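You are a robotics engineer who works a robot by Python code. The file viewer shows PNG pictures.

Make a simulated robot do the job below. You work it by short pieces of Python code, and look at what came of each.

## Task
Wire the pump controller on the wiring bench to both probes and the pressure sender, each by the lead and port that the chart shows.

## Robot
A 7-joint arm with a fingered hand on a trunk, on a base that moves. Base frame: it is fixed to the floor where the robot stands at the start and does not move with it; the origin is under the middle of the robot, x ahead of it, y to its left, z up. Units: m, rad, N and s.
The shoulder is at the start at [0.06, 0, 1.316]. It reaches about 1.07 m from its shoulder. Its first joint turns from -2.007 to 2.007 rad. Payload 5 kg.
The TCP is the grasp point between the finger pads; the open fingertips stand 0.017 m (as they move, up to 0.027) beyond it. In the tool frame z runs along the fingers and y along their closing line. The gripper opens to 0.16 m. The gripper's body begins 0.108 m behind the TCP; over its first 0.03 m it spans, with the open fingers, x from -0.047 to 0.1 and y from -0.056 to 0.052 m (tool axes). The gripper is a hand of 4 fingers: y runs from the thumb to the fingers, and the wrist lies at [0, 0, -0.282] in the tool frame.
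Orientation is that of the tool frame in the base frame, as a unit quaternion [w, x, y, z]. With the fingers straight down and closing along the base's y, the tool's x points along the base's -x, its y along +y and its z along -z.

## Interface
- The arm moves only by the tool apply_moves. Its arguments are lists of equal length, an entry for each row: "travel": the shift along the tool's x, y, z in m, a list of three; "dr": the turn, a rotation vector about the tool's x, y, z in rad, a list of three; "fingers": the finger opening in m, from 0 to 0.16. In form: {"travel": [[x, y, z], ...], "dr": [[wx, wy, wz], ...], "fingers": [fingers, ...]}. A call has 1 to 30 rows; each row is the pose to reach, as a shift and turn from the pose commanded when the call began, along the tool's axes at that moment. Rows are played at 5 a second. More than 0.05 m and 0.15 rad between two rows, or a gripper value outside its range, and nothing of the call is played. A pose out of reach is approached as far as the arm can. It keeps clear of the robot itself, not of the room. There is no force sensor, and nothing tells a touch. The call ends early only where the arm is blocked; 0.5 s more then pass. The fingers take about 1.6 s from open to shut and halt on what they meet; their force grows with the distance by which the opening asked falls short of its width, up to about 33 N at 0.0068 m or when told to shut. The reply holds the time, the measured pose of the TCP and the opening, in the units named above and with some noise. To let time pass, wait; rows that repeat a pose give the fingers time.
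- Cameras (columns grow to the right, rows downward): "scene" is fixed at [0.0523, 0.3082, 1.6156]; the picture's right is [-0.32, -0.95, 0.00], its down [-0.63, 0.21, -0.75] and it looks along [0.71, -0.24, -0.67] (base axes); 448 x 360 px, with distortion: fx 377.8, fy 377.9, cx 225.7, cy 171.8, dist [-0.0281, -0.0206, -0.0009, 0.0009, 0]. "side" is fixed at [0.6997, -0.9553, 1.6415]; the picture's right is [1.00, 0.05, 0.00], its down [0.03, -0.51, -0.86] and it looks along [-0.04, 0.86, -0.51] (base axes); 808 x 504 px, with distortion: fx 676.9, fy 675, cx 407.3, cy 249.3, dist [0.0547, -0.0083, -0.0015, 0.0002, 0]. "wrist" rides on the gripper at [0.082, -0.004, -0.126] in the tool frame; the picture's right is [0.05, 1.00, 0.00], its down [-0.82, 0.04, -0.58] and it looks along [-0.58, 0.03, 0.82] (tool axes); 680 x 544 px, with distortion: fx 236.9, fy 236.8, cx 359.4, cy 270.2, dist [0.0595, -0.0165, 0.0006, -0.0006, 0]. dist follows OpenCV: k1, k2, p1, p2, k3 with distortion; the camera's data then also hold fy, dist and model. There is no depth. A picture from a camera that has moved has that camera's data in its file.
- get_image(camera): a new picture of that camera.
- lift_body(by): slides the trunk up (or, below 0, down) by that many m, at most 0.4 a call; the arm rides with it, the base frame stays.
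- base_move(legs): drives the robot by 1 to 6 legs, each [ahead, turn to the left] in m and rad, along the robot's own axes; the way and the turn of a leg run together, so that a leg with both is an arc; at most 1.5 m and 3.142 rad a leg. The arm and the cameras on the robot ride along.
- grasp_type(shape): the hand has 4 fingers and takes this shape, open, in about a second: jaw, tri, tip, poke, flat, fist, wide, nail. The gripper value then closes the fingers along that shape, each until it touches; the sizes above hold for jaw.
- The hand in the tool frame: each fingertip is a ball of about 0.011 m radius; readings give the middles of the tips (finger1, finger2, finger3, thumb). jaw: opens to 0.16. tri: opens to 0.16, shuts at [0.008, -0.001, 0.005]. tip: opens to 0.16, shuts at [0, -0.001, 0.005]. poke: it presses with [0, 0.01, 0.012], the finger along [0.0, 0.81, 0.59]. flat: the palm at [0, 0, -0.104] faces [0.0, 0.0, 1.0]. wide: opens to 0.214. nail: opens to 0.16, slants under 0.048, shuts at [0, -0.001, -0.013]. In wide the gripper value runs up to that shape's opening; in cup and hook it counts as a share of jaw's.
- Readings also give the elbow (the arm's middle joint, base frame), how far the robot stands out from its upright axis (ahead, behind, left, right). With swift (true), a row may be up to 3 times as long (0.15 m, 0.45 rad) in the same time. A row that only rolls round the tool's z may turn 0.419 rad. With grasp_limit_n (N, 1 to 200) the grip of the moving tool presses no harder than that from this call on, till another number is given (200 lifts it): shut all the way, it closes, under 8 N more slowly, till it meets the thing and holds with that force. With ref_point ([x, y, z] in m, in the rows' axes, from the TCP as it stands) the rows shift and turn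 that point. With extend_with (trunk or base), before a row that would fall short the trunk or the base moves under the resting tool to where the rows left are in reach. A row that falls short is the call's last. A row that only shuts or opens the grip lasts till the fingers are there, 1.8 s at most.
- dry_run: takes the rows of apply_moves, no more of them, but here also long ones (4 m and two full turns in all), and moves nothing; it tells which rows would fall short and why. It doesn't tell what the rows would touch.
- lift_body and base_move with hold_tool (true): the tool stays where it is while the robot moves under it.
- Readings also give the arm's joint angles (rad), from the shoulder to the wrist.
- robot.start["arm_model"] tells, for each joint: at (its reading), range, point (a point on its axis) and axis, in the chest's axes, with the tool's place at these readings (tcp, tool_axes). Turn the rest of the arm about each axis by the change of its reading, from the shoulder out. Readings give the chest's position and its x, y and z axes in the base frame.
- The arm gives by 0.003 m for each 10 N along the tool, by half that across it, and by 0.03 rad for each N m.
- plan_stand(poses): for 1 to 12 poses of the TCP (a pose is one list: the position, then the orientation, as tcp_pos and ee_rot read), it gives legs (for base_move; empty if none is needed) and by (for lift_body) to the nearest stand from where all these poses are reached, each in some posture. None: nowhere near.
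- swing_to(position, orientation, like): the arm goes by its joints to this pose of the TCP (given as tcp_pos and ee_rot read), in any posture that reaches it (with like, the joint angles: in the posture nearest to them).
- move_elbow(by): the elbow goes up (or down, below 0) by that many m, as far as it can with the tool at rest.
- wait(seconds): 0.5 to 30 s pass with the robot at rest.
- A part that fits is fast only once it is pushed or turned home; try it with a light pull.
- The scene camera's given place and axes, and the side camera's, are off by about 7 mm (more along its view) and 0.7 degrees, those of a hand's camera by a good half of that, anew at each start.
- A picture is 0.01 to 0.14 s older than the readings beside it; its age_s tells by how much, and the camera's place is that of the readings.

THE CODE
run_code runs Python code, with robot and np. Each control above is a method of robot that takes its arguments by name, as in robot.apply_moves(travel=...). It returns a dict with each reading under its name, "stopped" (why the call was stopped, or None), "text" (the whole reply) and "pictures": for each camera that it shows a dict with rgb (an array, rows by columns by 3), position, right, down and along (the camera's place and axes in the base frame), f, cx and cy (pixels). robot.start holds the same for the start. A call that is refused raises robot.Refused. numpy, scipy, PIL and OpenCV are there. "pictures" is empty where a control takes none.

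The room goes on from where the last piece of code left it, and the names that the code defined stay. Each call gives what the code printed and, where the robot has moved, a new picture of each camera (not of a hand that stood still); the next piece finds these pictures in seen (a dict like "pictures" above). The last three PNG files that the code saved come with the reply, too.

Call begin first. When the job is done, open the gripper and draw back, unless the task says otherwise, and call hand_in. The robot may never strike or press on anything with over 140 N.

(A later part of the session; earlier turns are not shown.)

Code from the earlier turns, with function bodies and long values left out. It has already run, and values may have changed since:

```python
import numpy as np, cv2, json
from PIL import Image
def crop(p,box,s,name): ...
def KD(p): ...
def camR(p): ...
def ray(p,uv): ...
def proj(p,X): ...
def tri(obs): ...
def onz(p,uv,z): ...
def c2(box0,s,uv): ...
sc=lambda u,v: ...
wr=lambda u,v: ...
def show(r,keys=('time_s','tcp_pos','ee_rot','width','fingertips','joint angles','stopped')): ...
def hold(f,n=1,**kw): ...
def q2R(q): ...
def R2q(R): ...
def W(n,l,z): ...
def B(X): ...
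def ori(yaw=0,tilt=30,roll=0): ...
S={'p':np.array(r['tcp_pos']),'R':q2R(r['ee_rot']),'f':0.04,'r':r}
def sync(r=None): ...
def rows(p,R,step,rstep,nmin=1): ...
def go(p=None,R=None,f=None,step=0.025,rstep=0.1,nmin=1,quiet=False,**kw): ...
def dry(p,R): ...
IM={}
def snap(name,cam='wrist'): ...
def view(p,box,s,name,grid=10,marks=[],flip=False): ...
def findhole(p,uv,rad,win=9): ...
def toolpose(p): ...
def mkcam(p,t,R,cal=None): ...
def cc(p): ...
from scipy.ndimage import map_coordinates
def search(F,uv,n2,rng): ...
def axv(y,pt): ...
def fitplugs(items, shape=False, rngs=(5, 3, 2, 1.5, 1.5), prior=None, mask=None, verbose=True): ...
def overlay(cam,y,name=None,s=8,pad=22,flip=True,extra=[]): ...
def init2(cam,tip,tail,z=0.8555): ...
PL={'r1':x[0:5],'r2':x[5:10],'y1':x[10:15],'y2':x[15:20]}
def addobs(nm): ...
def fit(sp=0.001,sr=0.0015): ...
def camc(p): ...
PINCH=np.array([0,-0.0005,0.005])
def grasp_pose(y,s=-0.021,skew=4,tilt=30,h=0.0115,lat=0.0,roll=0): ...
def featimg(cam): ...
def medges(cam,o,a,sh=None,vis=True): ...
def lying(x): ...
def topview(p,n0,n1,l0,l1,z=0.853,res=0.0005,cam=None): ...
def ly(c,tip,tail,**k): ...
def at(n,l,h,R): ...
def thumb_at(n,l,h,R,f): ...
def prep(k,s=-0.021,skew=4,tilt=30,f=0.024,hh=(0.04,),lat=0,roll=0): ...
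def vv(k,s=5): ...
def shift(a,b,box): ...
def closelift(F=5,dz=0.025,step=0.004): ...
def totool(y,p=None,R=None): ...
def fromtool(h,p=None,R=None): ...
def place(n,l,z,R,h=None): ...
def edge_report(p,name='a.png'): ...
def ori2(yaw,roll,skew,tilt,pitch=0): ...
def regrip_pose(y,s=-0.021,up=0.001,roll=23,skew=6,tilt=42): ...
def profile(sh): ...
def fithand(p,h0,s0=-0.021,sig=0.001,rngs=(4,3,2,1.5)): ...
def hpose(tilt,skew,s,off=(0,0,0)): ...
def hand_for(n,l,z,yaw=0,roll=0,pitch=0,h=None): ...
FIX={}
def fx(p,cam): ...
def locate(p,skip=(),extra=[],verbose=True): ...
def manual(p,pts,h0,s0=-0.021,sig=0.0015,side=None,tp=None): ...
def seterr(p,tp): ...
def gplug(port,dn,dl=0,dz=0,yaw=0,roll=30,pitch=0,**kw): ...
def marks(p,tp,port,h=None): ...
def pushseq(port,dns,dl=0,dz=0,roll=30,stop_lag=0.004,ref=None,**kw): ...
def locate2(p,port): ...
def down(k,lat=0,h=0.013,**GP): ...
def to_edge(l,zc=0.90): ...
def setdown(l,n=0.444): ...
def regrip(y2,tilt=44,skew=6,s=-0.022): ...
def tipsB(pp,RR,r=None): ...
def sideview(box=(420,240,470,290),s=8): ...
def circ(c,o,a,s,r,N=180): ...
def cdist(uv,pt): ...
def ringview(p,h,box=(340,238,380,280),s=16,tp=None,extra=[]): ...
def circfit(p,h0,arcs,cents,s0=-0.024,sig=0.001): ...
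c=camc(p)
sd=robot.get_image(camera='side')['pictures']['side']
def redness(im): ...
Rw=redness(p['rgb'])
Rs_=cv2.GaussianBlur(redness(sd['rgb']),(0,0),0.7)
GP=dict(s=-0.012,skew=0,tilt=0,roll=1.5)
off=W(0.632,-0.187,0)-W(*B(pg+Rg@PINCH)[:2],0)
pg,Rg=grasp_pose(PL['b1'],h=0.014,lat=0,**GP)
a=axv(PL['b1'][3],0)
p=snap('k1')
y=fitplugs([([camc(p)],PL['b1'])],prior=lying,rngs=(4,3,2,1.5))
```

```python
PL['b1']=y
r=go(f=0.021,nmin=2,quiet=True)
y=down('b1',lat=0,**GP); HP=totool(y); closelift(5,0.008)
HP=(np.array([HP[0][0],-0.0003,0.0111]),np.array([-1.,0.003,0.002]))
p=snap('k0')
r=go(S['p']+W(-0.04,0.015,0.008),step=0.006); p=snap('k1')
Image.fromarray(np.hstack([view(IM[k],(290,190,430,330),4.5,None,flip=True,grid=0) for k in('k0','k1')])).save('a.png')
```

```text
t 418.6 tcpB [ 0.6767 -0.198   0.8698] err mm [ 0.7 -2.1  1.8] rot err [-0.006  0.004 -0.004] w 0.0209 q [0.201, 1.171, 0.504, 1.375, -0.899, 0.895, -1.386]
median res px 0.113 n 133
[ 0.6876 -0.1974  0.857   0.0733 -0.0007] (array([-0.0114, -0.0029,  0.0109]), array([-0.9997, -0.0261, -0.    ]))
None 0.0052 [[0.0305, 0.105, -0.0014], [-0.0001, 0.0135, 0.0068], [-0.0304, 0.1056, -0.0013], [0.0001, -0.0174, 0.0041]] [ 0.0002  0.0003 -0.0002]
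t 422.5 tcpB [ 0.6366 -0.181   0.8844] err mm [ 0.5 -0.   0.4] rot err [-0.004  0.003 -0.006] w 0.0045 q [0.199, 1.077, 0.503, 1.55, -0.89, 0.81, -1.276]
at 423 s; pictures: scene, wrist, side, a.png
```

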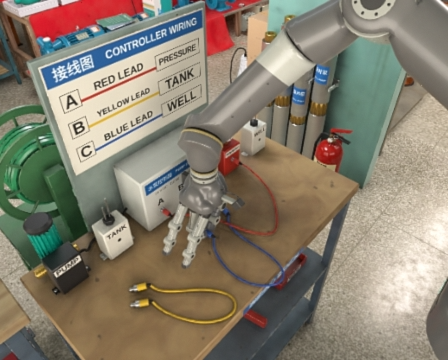

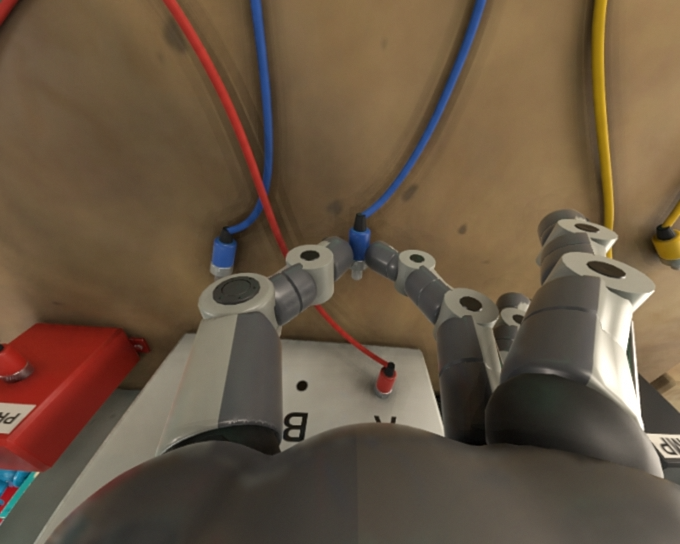

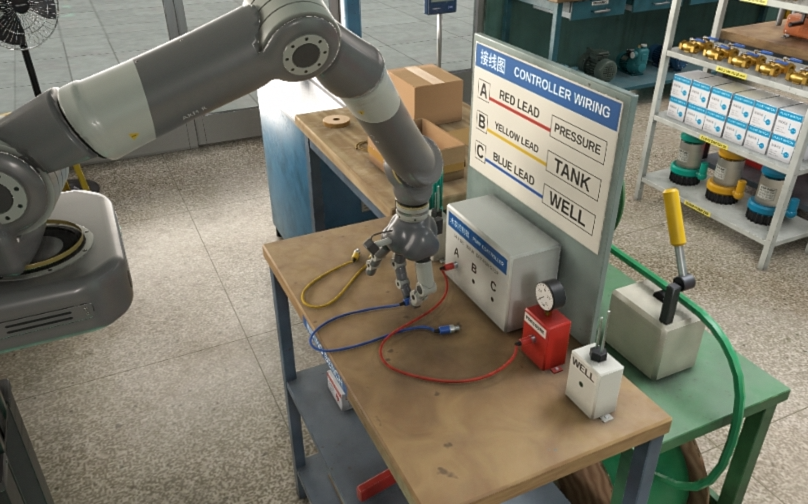

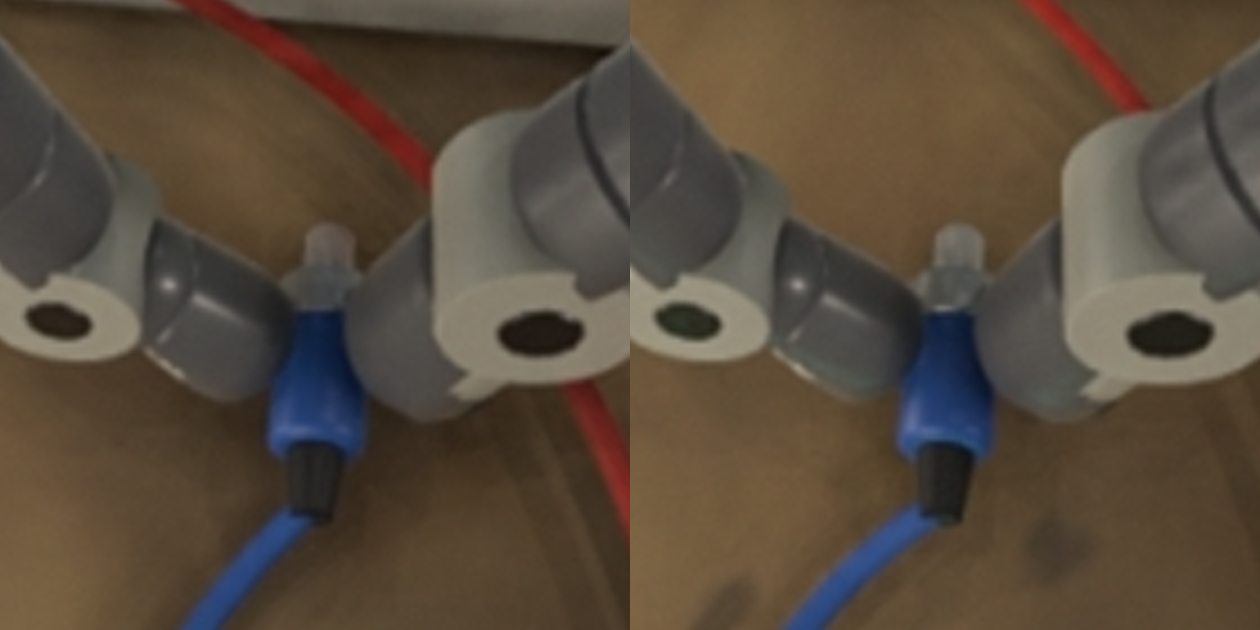

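```python
r=go(S['p']+W(0,0,-0.0165),step=0.004)
y=fromtool(HP); r=go(f=0.018,nmin=4); p=snap('k0')
y[2]=0.857
PL['b1']=fitplugs([([camc(p)],y)],prior=lying,rngs=(4,3,2,1.5)); print(PL['b1'],totool(PL['b1']))
y=down('b1',lat=0,h=0.012,**GP)
vv('k0'); Image.fromarray(vv('k0')).save('a.png')
```

```text
t 424.0 tcpB [ 0.6364 -0.1831  0.8685] err mm [ 0.4 -2.1  1. ] rot err [-0.007  0.002 -0.004] w 0.0045 q [0.188, 1.105, 0.489, 1.534, -0.895, 0.792, -1.265]
t 425.5 tcpB [ 0.6375 -0.1799  0.869 ] err mm [1.5 1.  1.5] rot err [-0.005  0.001 -0.004] w 0.0207 q [0.187, 1.105, 0.489, 1.532, -0.895, 0.792, -1.264]
median res px 0.133 n 133
[ 0.6469 -0.1817  0.8569  0.092  -0.0011] (array([-0.0108, -0.0021,  0.0106]), array([-1.    , -0.0074,  0.0009]))
t 426.2 tcpB [ 0.6371 -0.1825  0.8692] err mm [ 2.1 -0.1  2.2] rot err [-0.005 -0.001  0.003] w 0.0197 q [0.188, 1.103, 0.487, 1.536, -0.897, 0.789, -1.264]
median res px 0.13 n 133
[ 0.6456 -0.182   0.8568  0.0901 -0.0016] (array([-0.0107, -0.0008,  0.0102]), array([-1.    , -0.0019,  0.0016]))
at 426 s; pictures: scene, wrist, side, a.png
```

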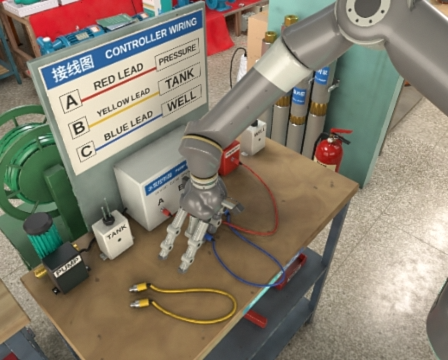

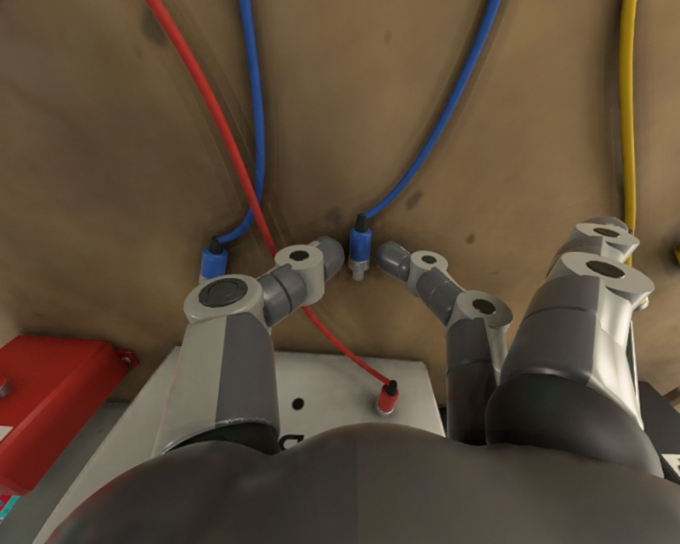

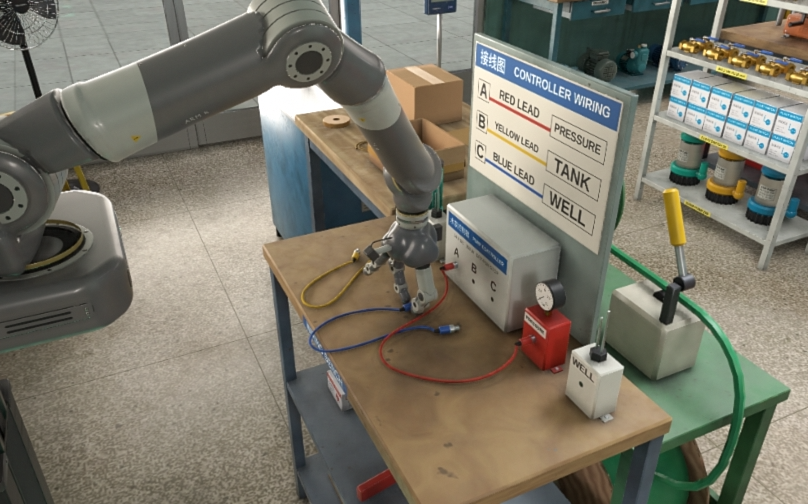

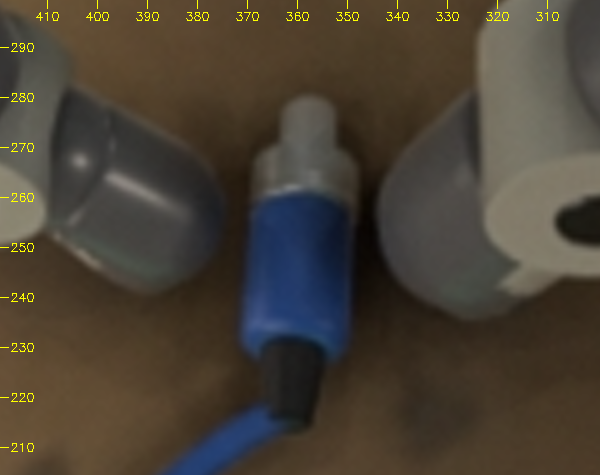

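```python
HP=totool(y); closelift(5,0.02)
HP=(np.array([HP[0][0],-0.0003,0.0111]),np.array([-1.,0.003,0.002]))
p=snap('k1'); Image.fromarray(vv('k1')).save('a.png'); print(robot.wait(seconds=1)['width'])
```

```text
None 0.0064 [[0.0298, 0.1099, -0.0028], [0.0003, 0.0132, 0.0051], [-0.03, 0.1093, -0.0036], [-0.0004, -0.0181, 0.0038]] [ 0.0006 -0.0002 -0.0001]
0.0064
at 429 s; pictures: scene, wrist, side, a.png
```

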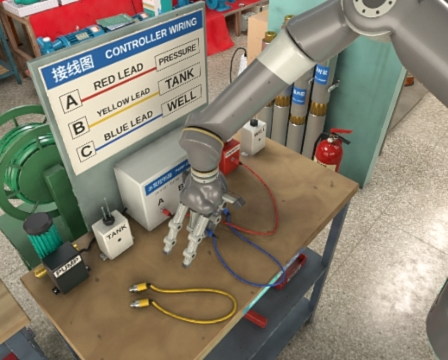

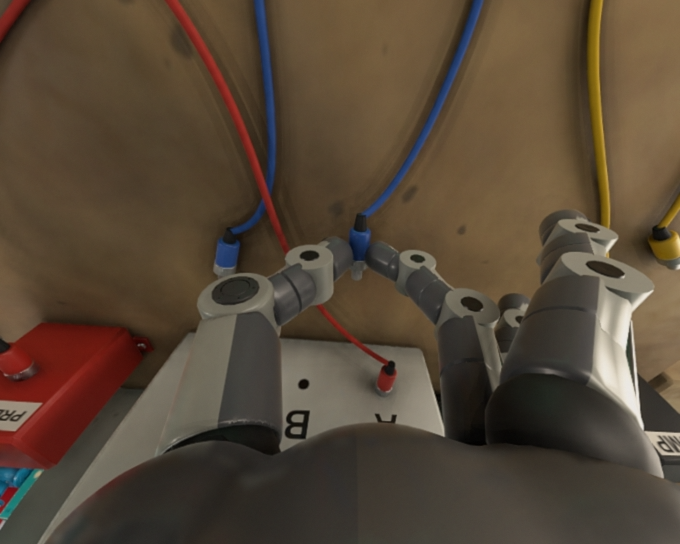

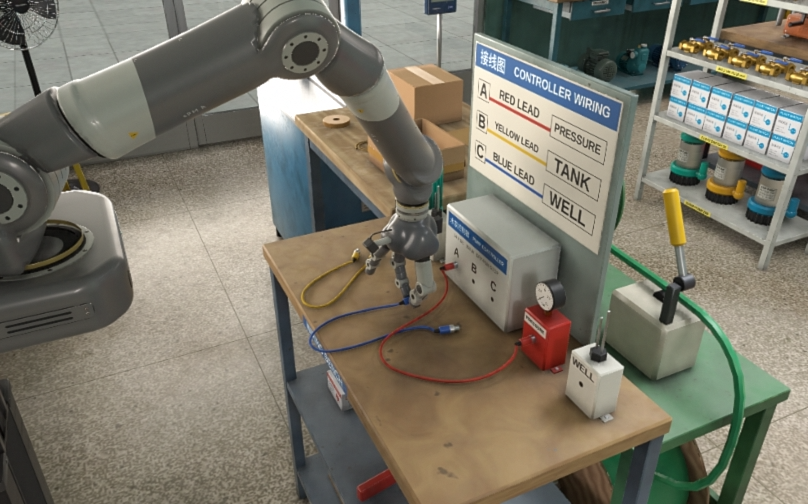

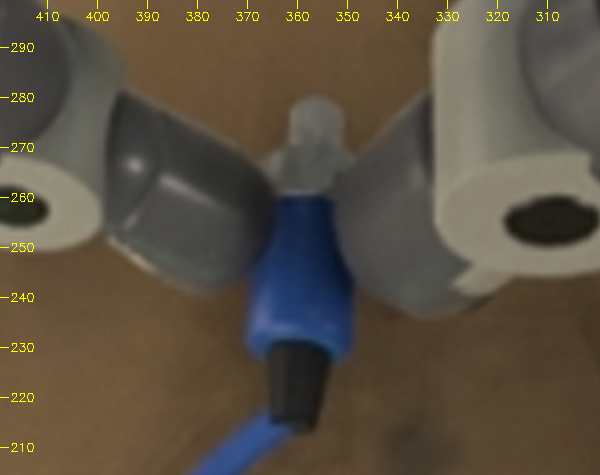

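```python
def sv2(name='a.png',box=(250,200,640,440),s=3):
    sd=robot.get_image(camera='side')['pictures']['side']; return view(sd,box,s,name,grid=0)
r=go(W(0.61,-0.10,0.94),step=0.008); a=sv2(None,(270,220,540,400),3)
r=go(W(0.60,0.0,0.96),step=0.008); b=sv2(None,(270,220,540,400),3)
Image.fromarray(np.hstack([a,b])).save('a.png')
```

```text
t 432.4 tcpB [ 0.6106 -0.1006  0.9394] err mm [ 0.6 -0.6 -0.6] rot err [-0.004  0.003  0.003] w 0.0064 q [0.099, 0.967, 0.553, 1.616, -0.88, 0.871, -1.157]
t 435.4 tcpB [0.5993 0.0001 0.9587] err mm [-0.7  0.1 -1.3] rot err [-0.005  0.001  0.001] w 0.0064 q [-0.079, 0.977, 0.56, 1.52, -0.867, 0.956, -1.066]
at 435 s; pictures: scene, wrist, side, a.png
```

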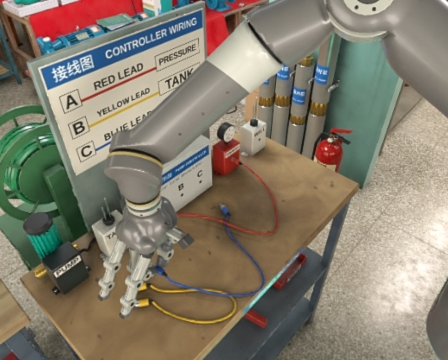

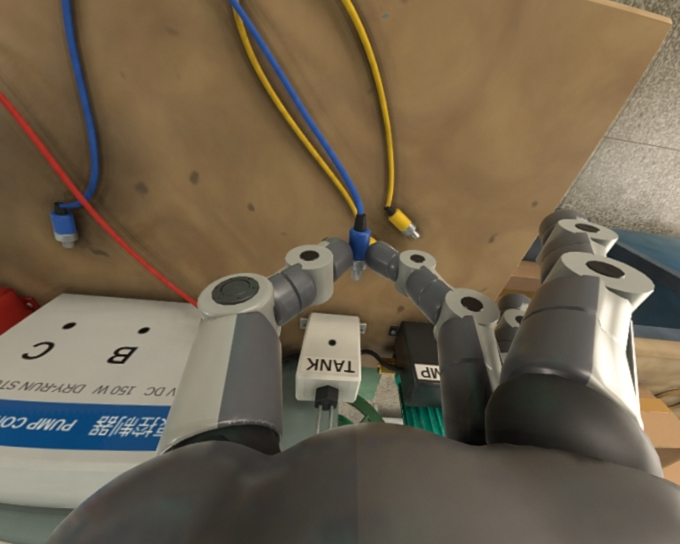

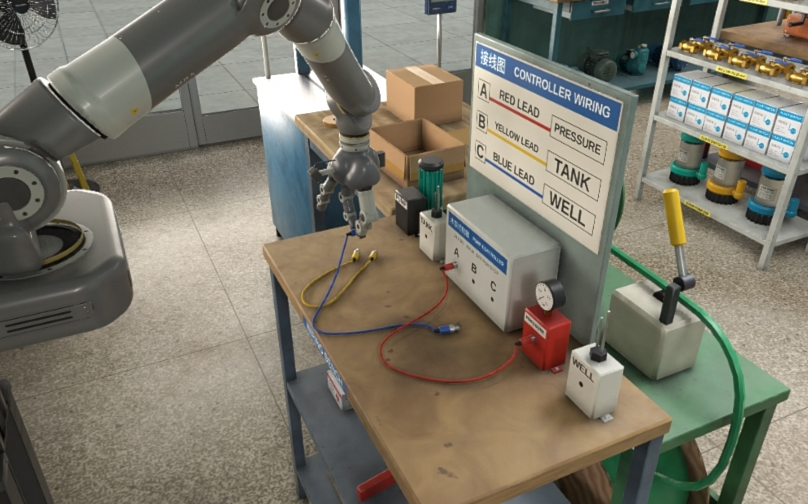

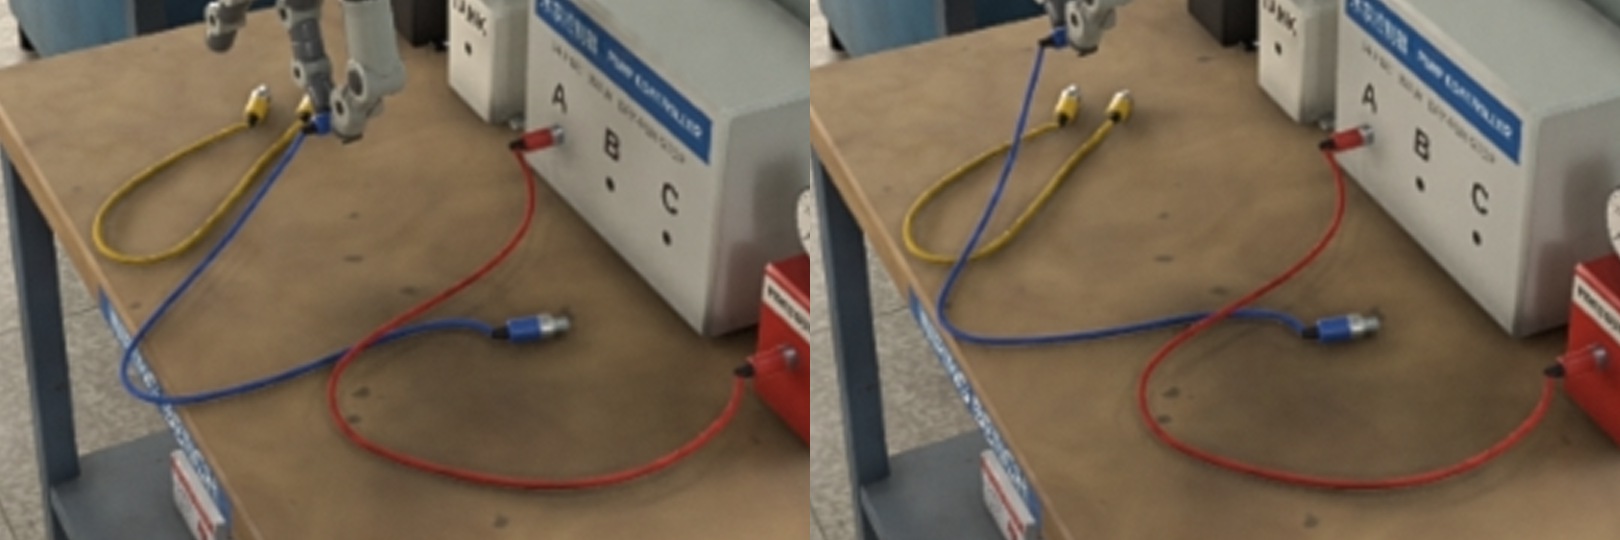

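```python
r=go(W(0.55,0.09,0.96),step=0.007); a=sv2(None,(270,200,540,380),3)
r=go(W(0.53,0.15,0.96),step=0.005); b=sv2(None,(270,200,540,380),3)
Image.fromarray(np.hstack([a,b])).save('a.png')
```

```text
t 438.7 tcpB [0.5507 0.0904 0.9588] err mm [ 0.7  0.4 -1.2] rot err [-0.005  0.001  0.001] w 0.0065 q [-0.239, 0.99, 0.574, 1.506, -0.89, 0.965, -0.895]
t 441.7 tcpB [0.5322 0.1484 0.9608] err mm [ 2.2 -1.6  0.8] rot err [-0.004  0.003  0.003] w 0.0065 q [-0.356, 1.028, 0.567, 1.415, -0.89, 1.014, -0.846]
at 442 s; pictures: scene, wrist, side, a.png
```

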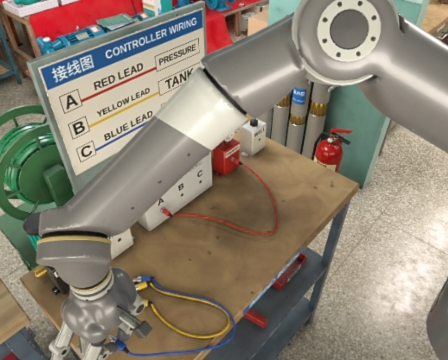

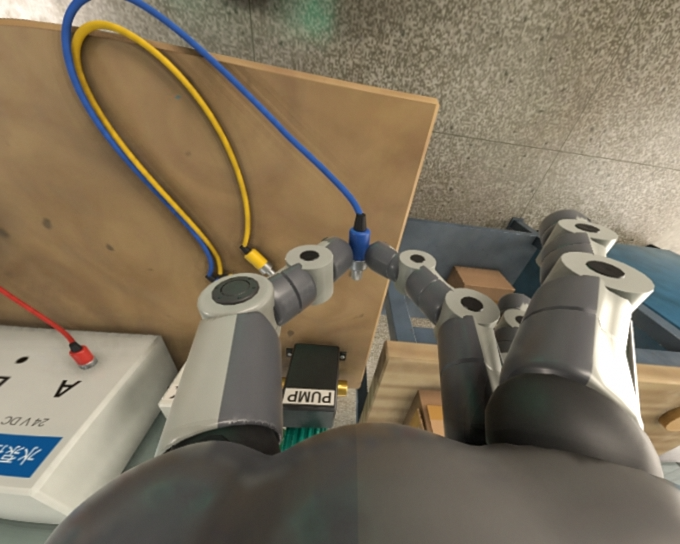

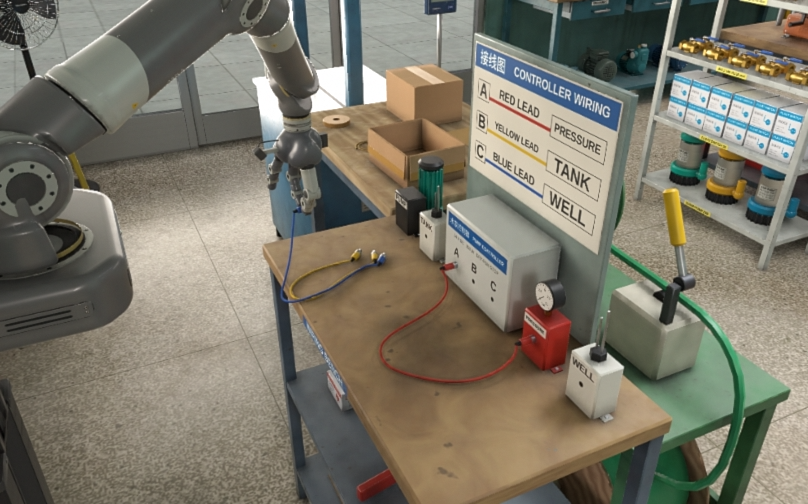

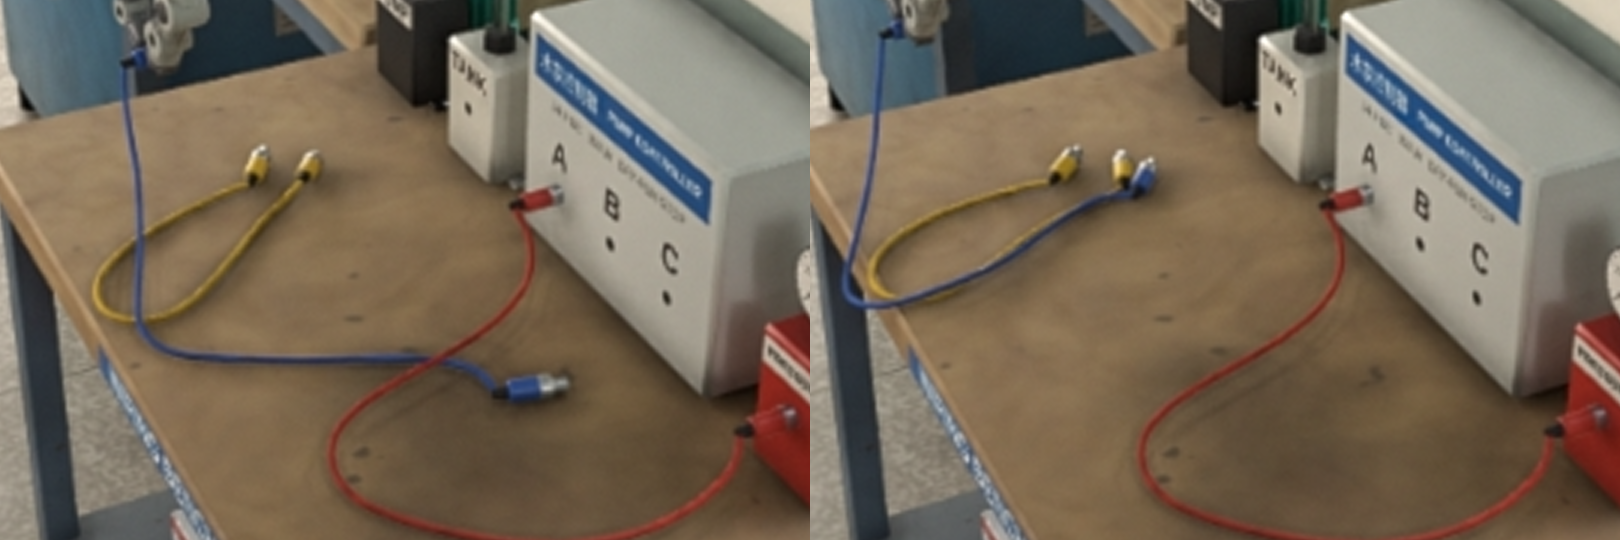

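```python
r=go(W(0.57,0.08,1.04),step=0.007)
r=go(W(0.60,-0.04,1.04),ori(-20,0),step=0.007,rstep=0.04); a=sv2(None,(270,160,540,380),3)
r=go(W(0.60,-0.15,1.0),ori(-45,0),step=0.007,rstep=0.04); b=sv2(None,(270,160,540,380),3)
Image.fromarray(np.hstack([a,b])).save('a.png')
```

```text
t 446.6 tcpB [0.5713 0.0796 1.0401] err mm [ 1.3 -0.4  0.1] rot err [-0.004  0.003  0.003] w 0.0065 q [-0.197, 0.88, 0.606, 1.471, -0.841, 1.117, -1.038]
t 450.5 tcpB [ 0.6009 -0.0395  1.0383] err mm [ 0.9  0.5 -1.7] rot err [ 0.003  0.001 -0.001] w 0.0065 q [-0.038, 0.796, 0.527, 1.585, -0.754, 1.044, -0.777]
t 454.4 tcpB [ 0.5995 -0.1518  1.    ] err mm [-0.5 -1.8  0. ] rot err [ 0.001  0.002 -0.004] w 0.0065 q [0.093, 0.773, 0.426, 1.719, -0.665, 0.869, -0.469]
at 455 s; pictures: scene, wrist, side, a.png
```

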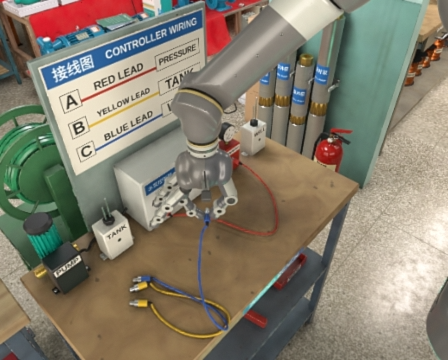

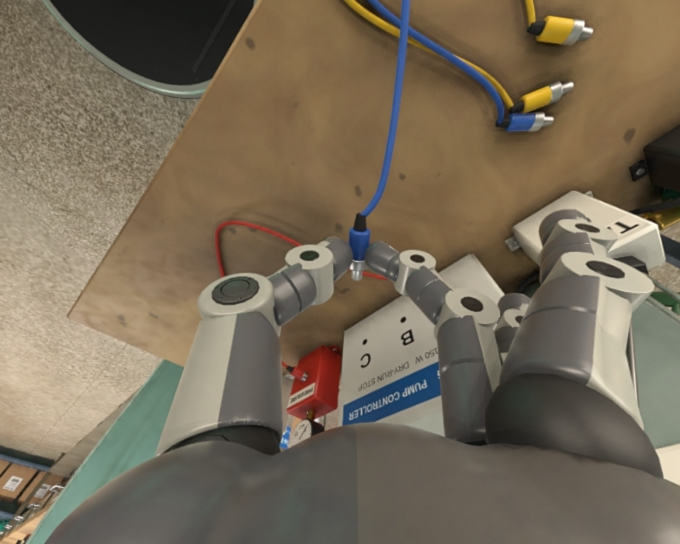

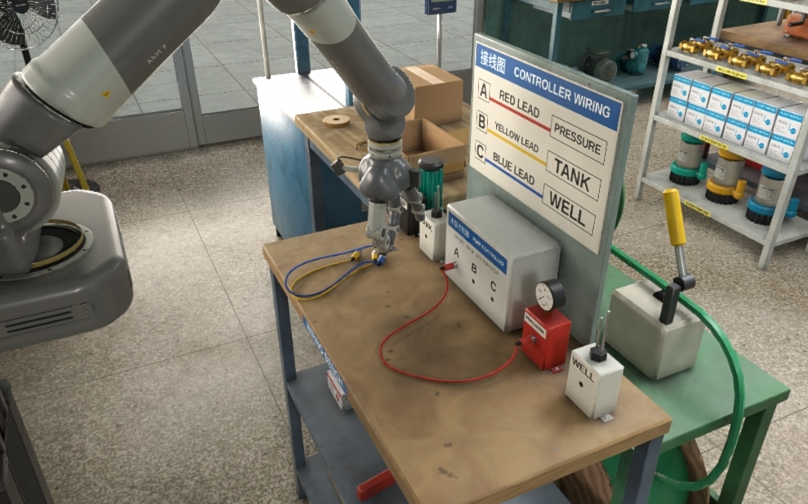

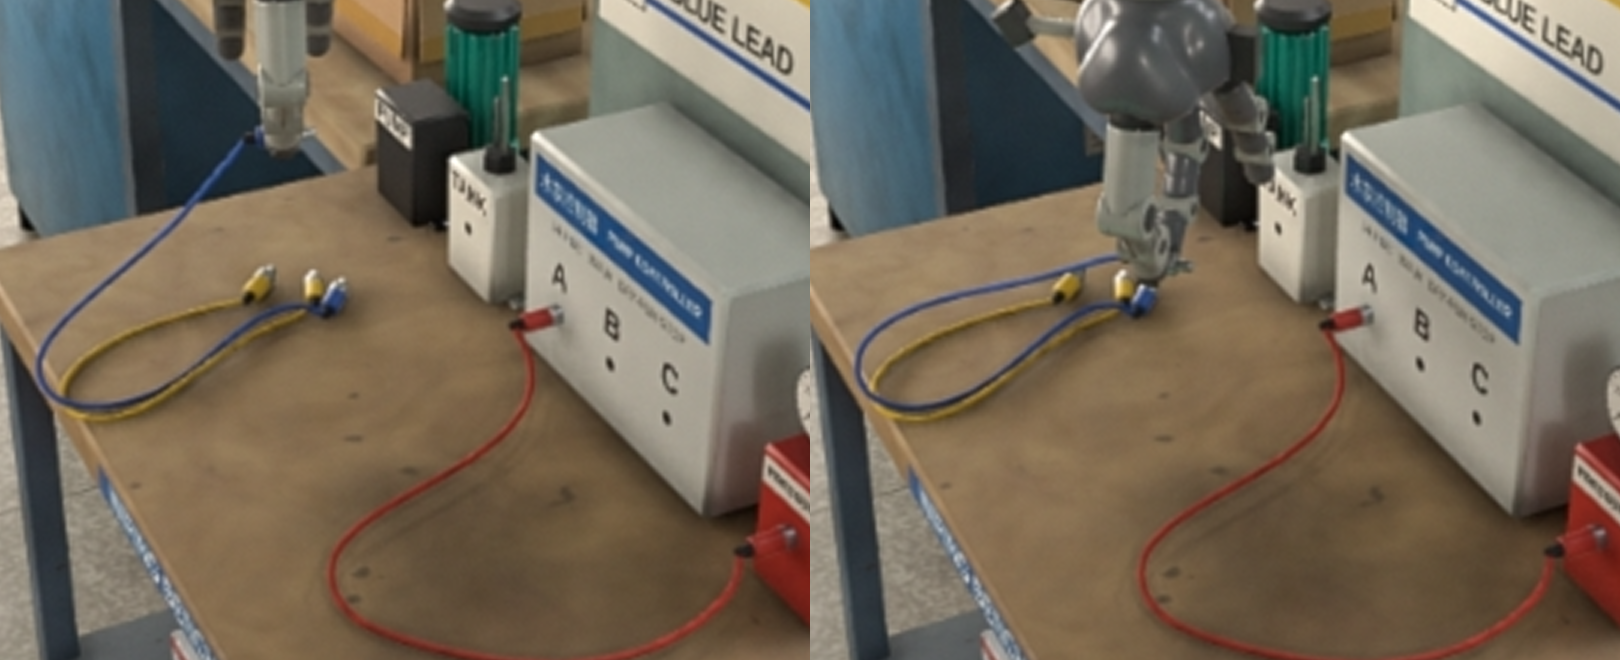

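```python
Re=ori(-90,0,23)
dry(place(0.444,-0.24,0.857,Re),Re)
r=go(W(0.56,-0.23,0.96),ori(-70,0,10),step=0.007,rstep=0.04); a=sv2(None,(240,180,510,400),3)
r=go(place(0.49,-0.25,0.91,Re),Re,step=0.007,rstep=0.04); b=sv2(None,(240,180,510,400),3)
Image.fromarray(np.hstack([a,b])).save('a.png')
```

```text
every row is in reach
fingertips at the last pose, as now bent (base frame): [[0.569, 0.087, 0.914], [0.509, 0.019, 0.867], [0.599, 0.035, 0.914], [0.484, 0.005, 0.856]]
t 457.9 tcpB [ 0.5611 -0.2305  0.9597] err mm [ 1.1 -0.5 -0.3] rot err [ 0.002  0.003 -0.002] w 0.0001 q [0.178, 0.677, 0.284, 2.044, -0.508, 0.347, -0.021]
t 460.9 tcpB [ 0.4862 -0.239   0.9197] err mm [ 0.3  0.3 -0.6] rot err [-0.    -0.001 -0.004] w 0.0001 q [-0.311, 0.691, -0.199, 2.414, -0.065, -0.414, 0.45]
at 461 s; pictures: scene, wrist, side, a.png
```

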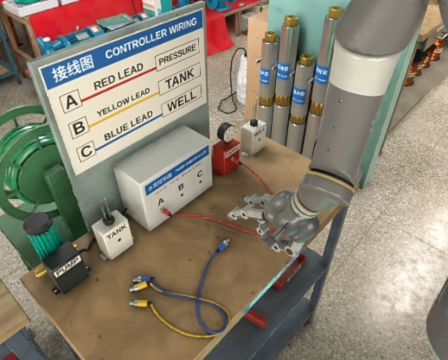

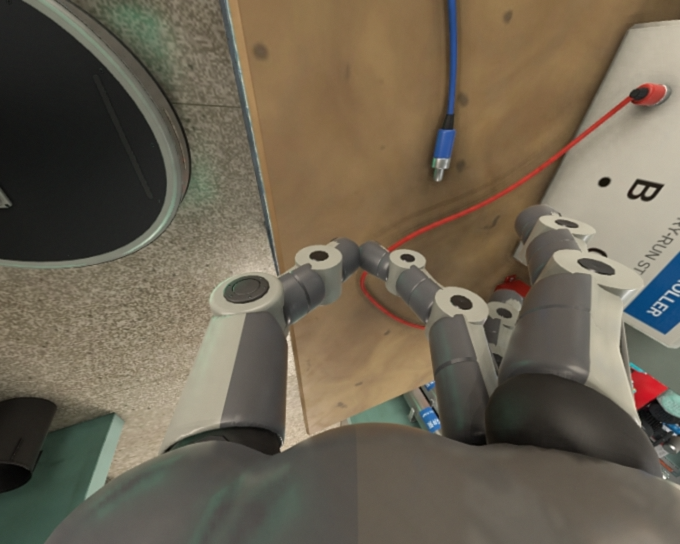

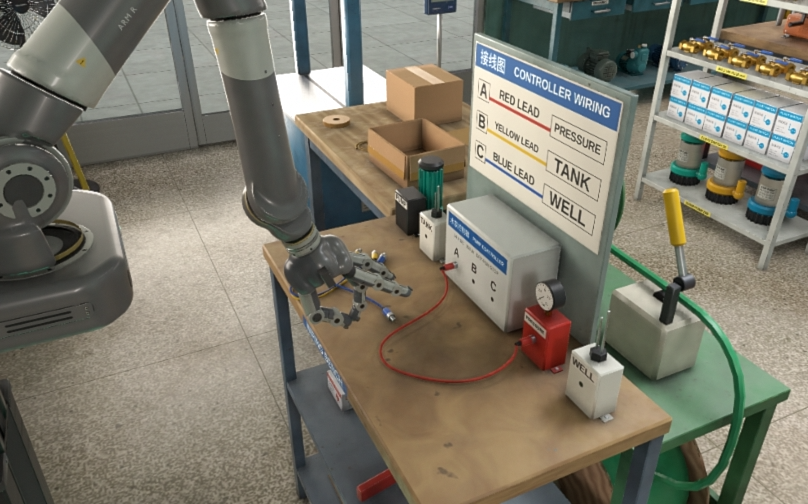

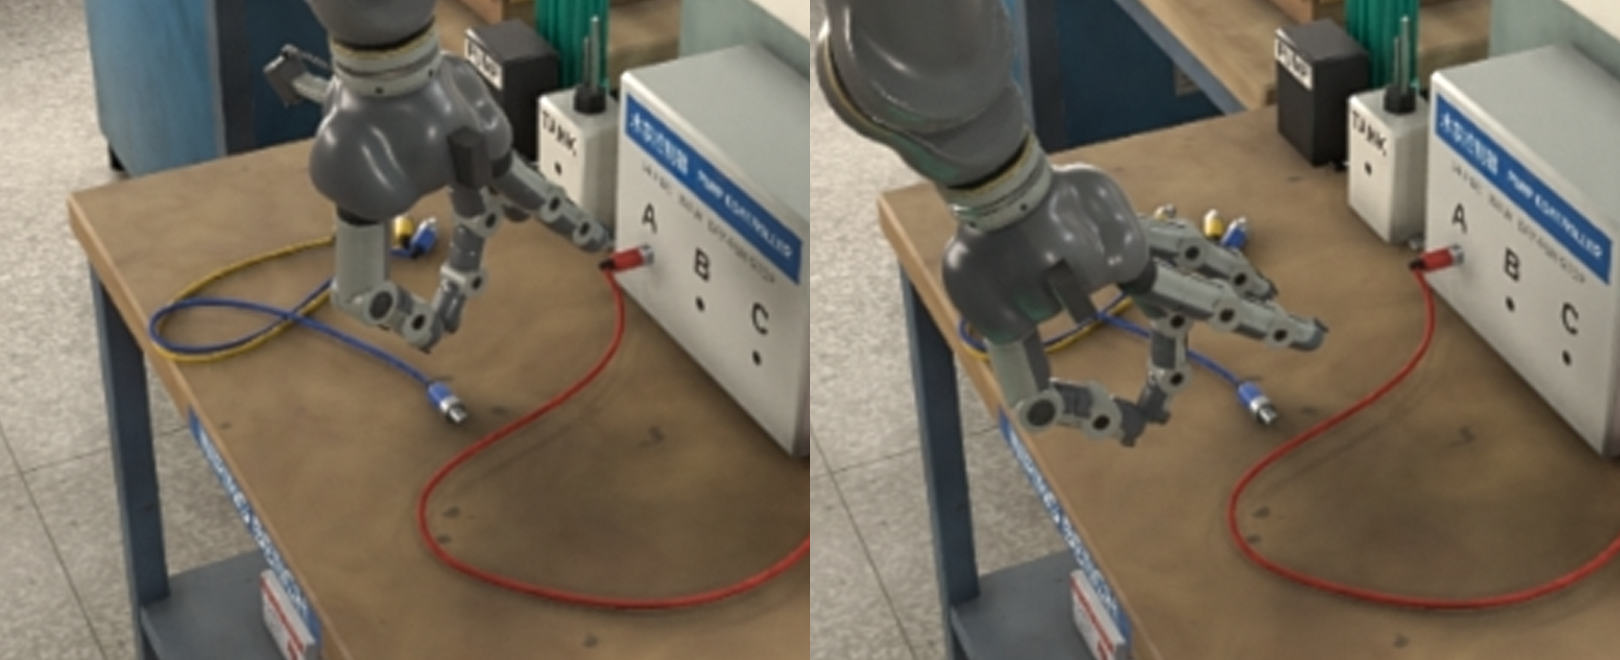

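```python
r=go(W(0.53,-0.17,0.95),ori(-85,0,0),f=0.021,step=0.015,rstep=0.06)
print(r['fingertips'])
p=snap('sv'); Image.fromarray(topview(p,0.40,0.78,-0.40,0.15,res=0.0005)).save('a.png')
```

```text
t 462.8 tcpB [ 0.5312 -0.1708  0.9497] err mm [ 1.2 -0.8 -0.3] rot err [-0.003 -0.002 -0.004] w 0.0218 q [-0.094, 0.709, 0.152, 1.957, -0.361, 0.571, 0.161]
[[0.0294, 0.1247, -0.0148], [0.0002, 0.0203, 0.006], [-0.0297, 0.1251, -0.0147], [0.0003, -0.0227, 0.0041]]
at 463 s; pictures: scene, wrist, side, a.png
```

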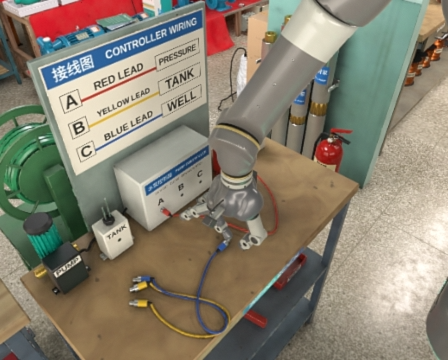

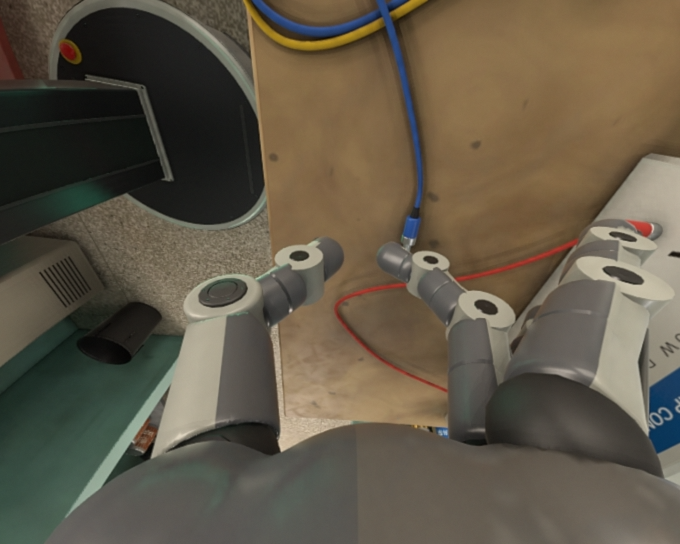

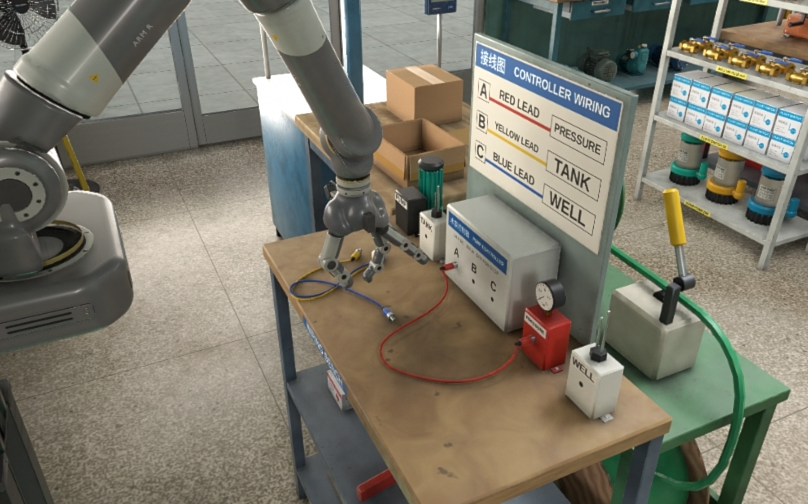

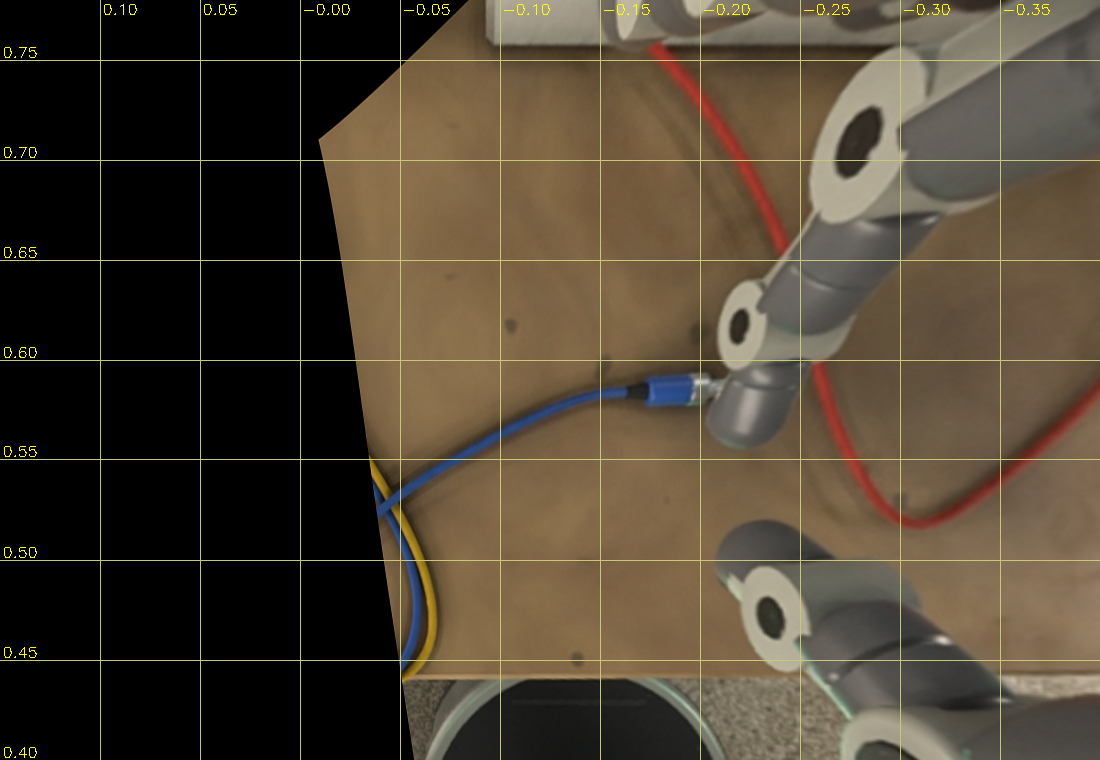

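```python
c=camc(IM['sv']); PL['b1']=ly(c,(408,250),(415,207)); print(PL['b1'],np.degrees(PL['b1'][3]))
R0=ori(-20,0,0)
lp=PL['b1'][1]+0.016
r=go(W(0.612,lp,0.92),R0,f=0.007,step=0.015,rstep=0.07)
print(tipsB(S['p'],S['R']))
p=snap('k0'); PL['b1']=fitplugs([([camc(p)],PL['b1'])],prior=lying,rngs=(4,3,2,1.5)); print(PL['b1'])
```

```text
len 0.04731246847714975
median res px 0.125 n 134
[ 0.5846 -0.1994  0.857  -1.5254  0.0003] -87.39641121480983
t 466.6 tcpB [ 0.6125 -0.1832  0.919 ] err mm [ 0.5  0.2 -1. ] rot err [-0.     0.    -0.001] w 0.0073 q [0.117, 0.929, 0.38, 1.669, -0.707, 0.752, -0.885]
[[ 0.627  -0.0562  0.9348]
 [ 0.6162 -0.1722  0.9138]
 [ 0.6831 -0.0774  0.9339]
 [ 0.6068 -0.1979  0.9164]]
median res px 0.129 n 143
[ 0.5859 -0.2006  0.8571 -1.5293 -0.0007]
at 467 s; pictures: scene, wrist, side
```

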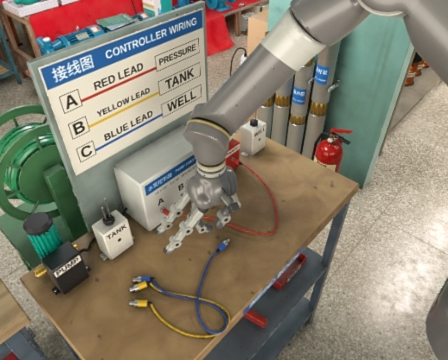

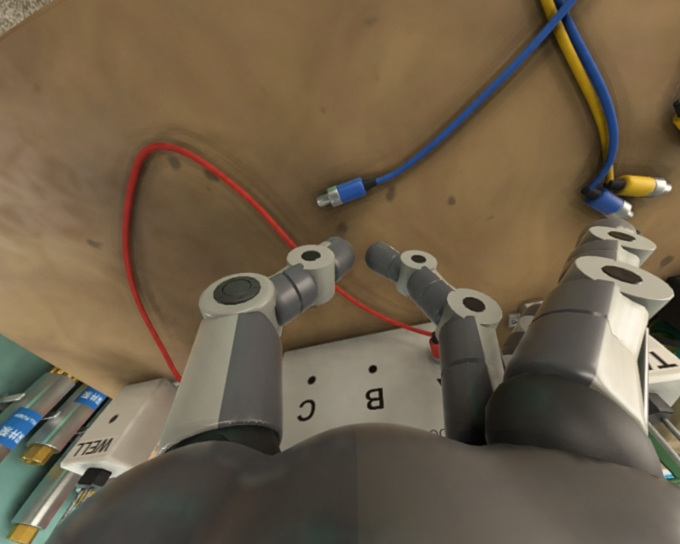

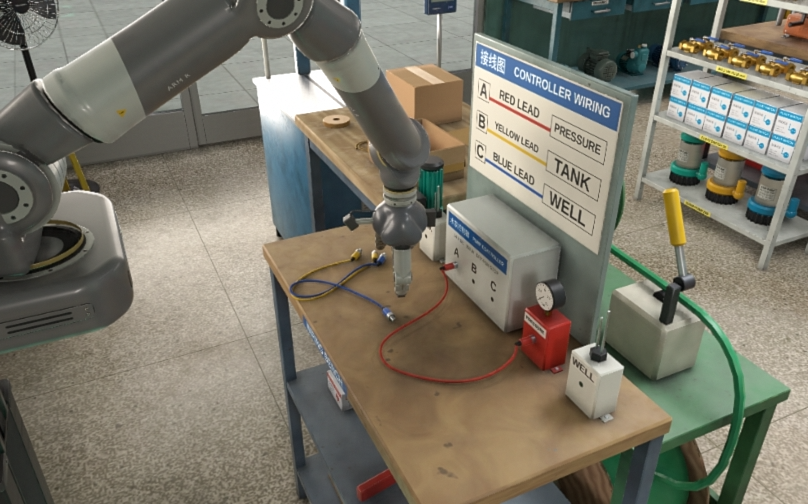

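```python
R0=ori(0,0,0); lp=-0.186
r=go(at(0.612,lp,0.04,R0),R0,step=0.01,rstep=0.07)
r=go(at(0.612,lp,0.0145,R0),R0,step=0.006)
r=go(at(0.56,lp,0.0145,R0),R0,step=0.003)
r=go(at(0.566,lp,0.05,R0),R0,step=0.01)
p=snap('k0'); Image.fromarray(topview(p,0.40,0.70,-0.35,0.1,res=0.0005)).save('a.png')
```

```text
t 468.0 tcpB [ 0.6115 -0.1874  0.8952] err mm [-0.5 -1.9  0.2] rot err [ 0.002  0.006 -0.003] w 0.0073 q [0.15, 0.993, 0.422, 1.648, -0.803, 0.745, -1.169]
t 469.4 tcpB [ 0.6123 -0.1864  0.8697] err mm [ 0.3 -0.9  0.2] rot err [-0.002  0.007 -0.005] w 0.0074 q [0.134, 1.042, 0.4, 1.628, -0.812, 0.709, -1.145]
t 473.2 tcpB [ 0.5597 -0.1852  0.8688] err mm [-0.3  0.3 -0.7] rot err [-0.001  0.004 -0.003] w 0.0073 q [0.12, 0.963, 0.368, 1.812, -0.815, 0.578, -1.023]
t 474.5 tcpB [ 0.5657 -0.1867  0.9045] err mm [-0.3 -1.2 -0.5] rot err [ 0.002  0.006 -0.003] w 0.0073 q [0.15, 0.899, 0.408, 1.822, -0.794, 0.648, -1.079]
at 474 s; pictures: scene, wrist, side, a.png
```

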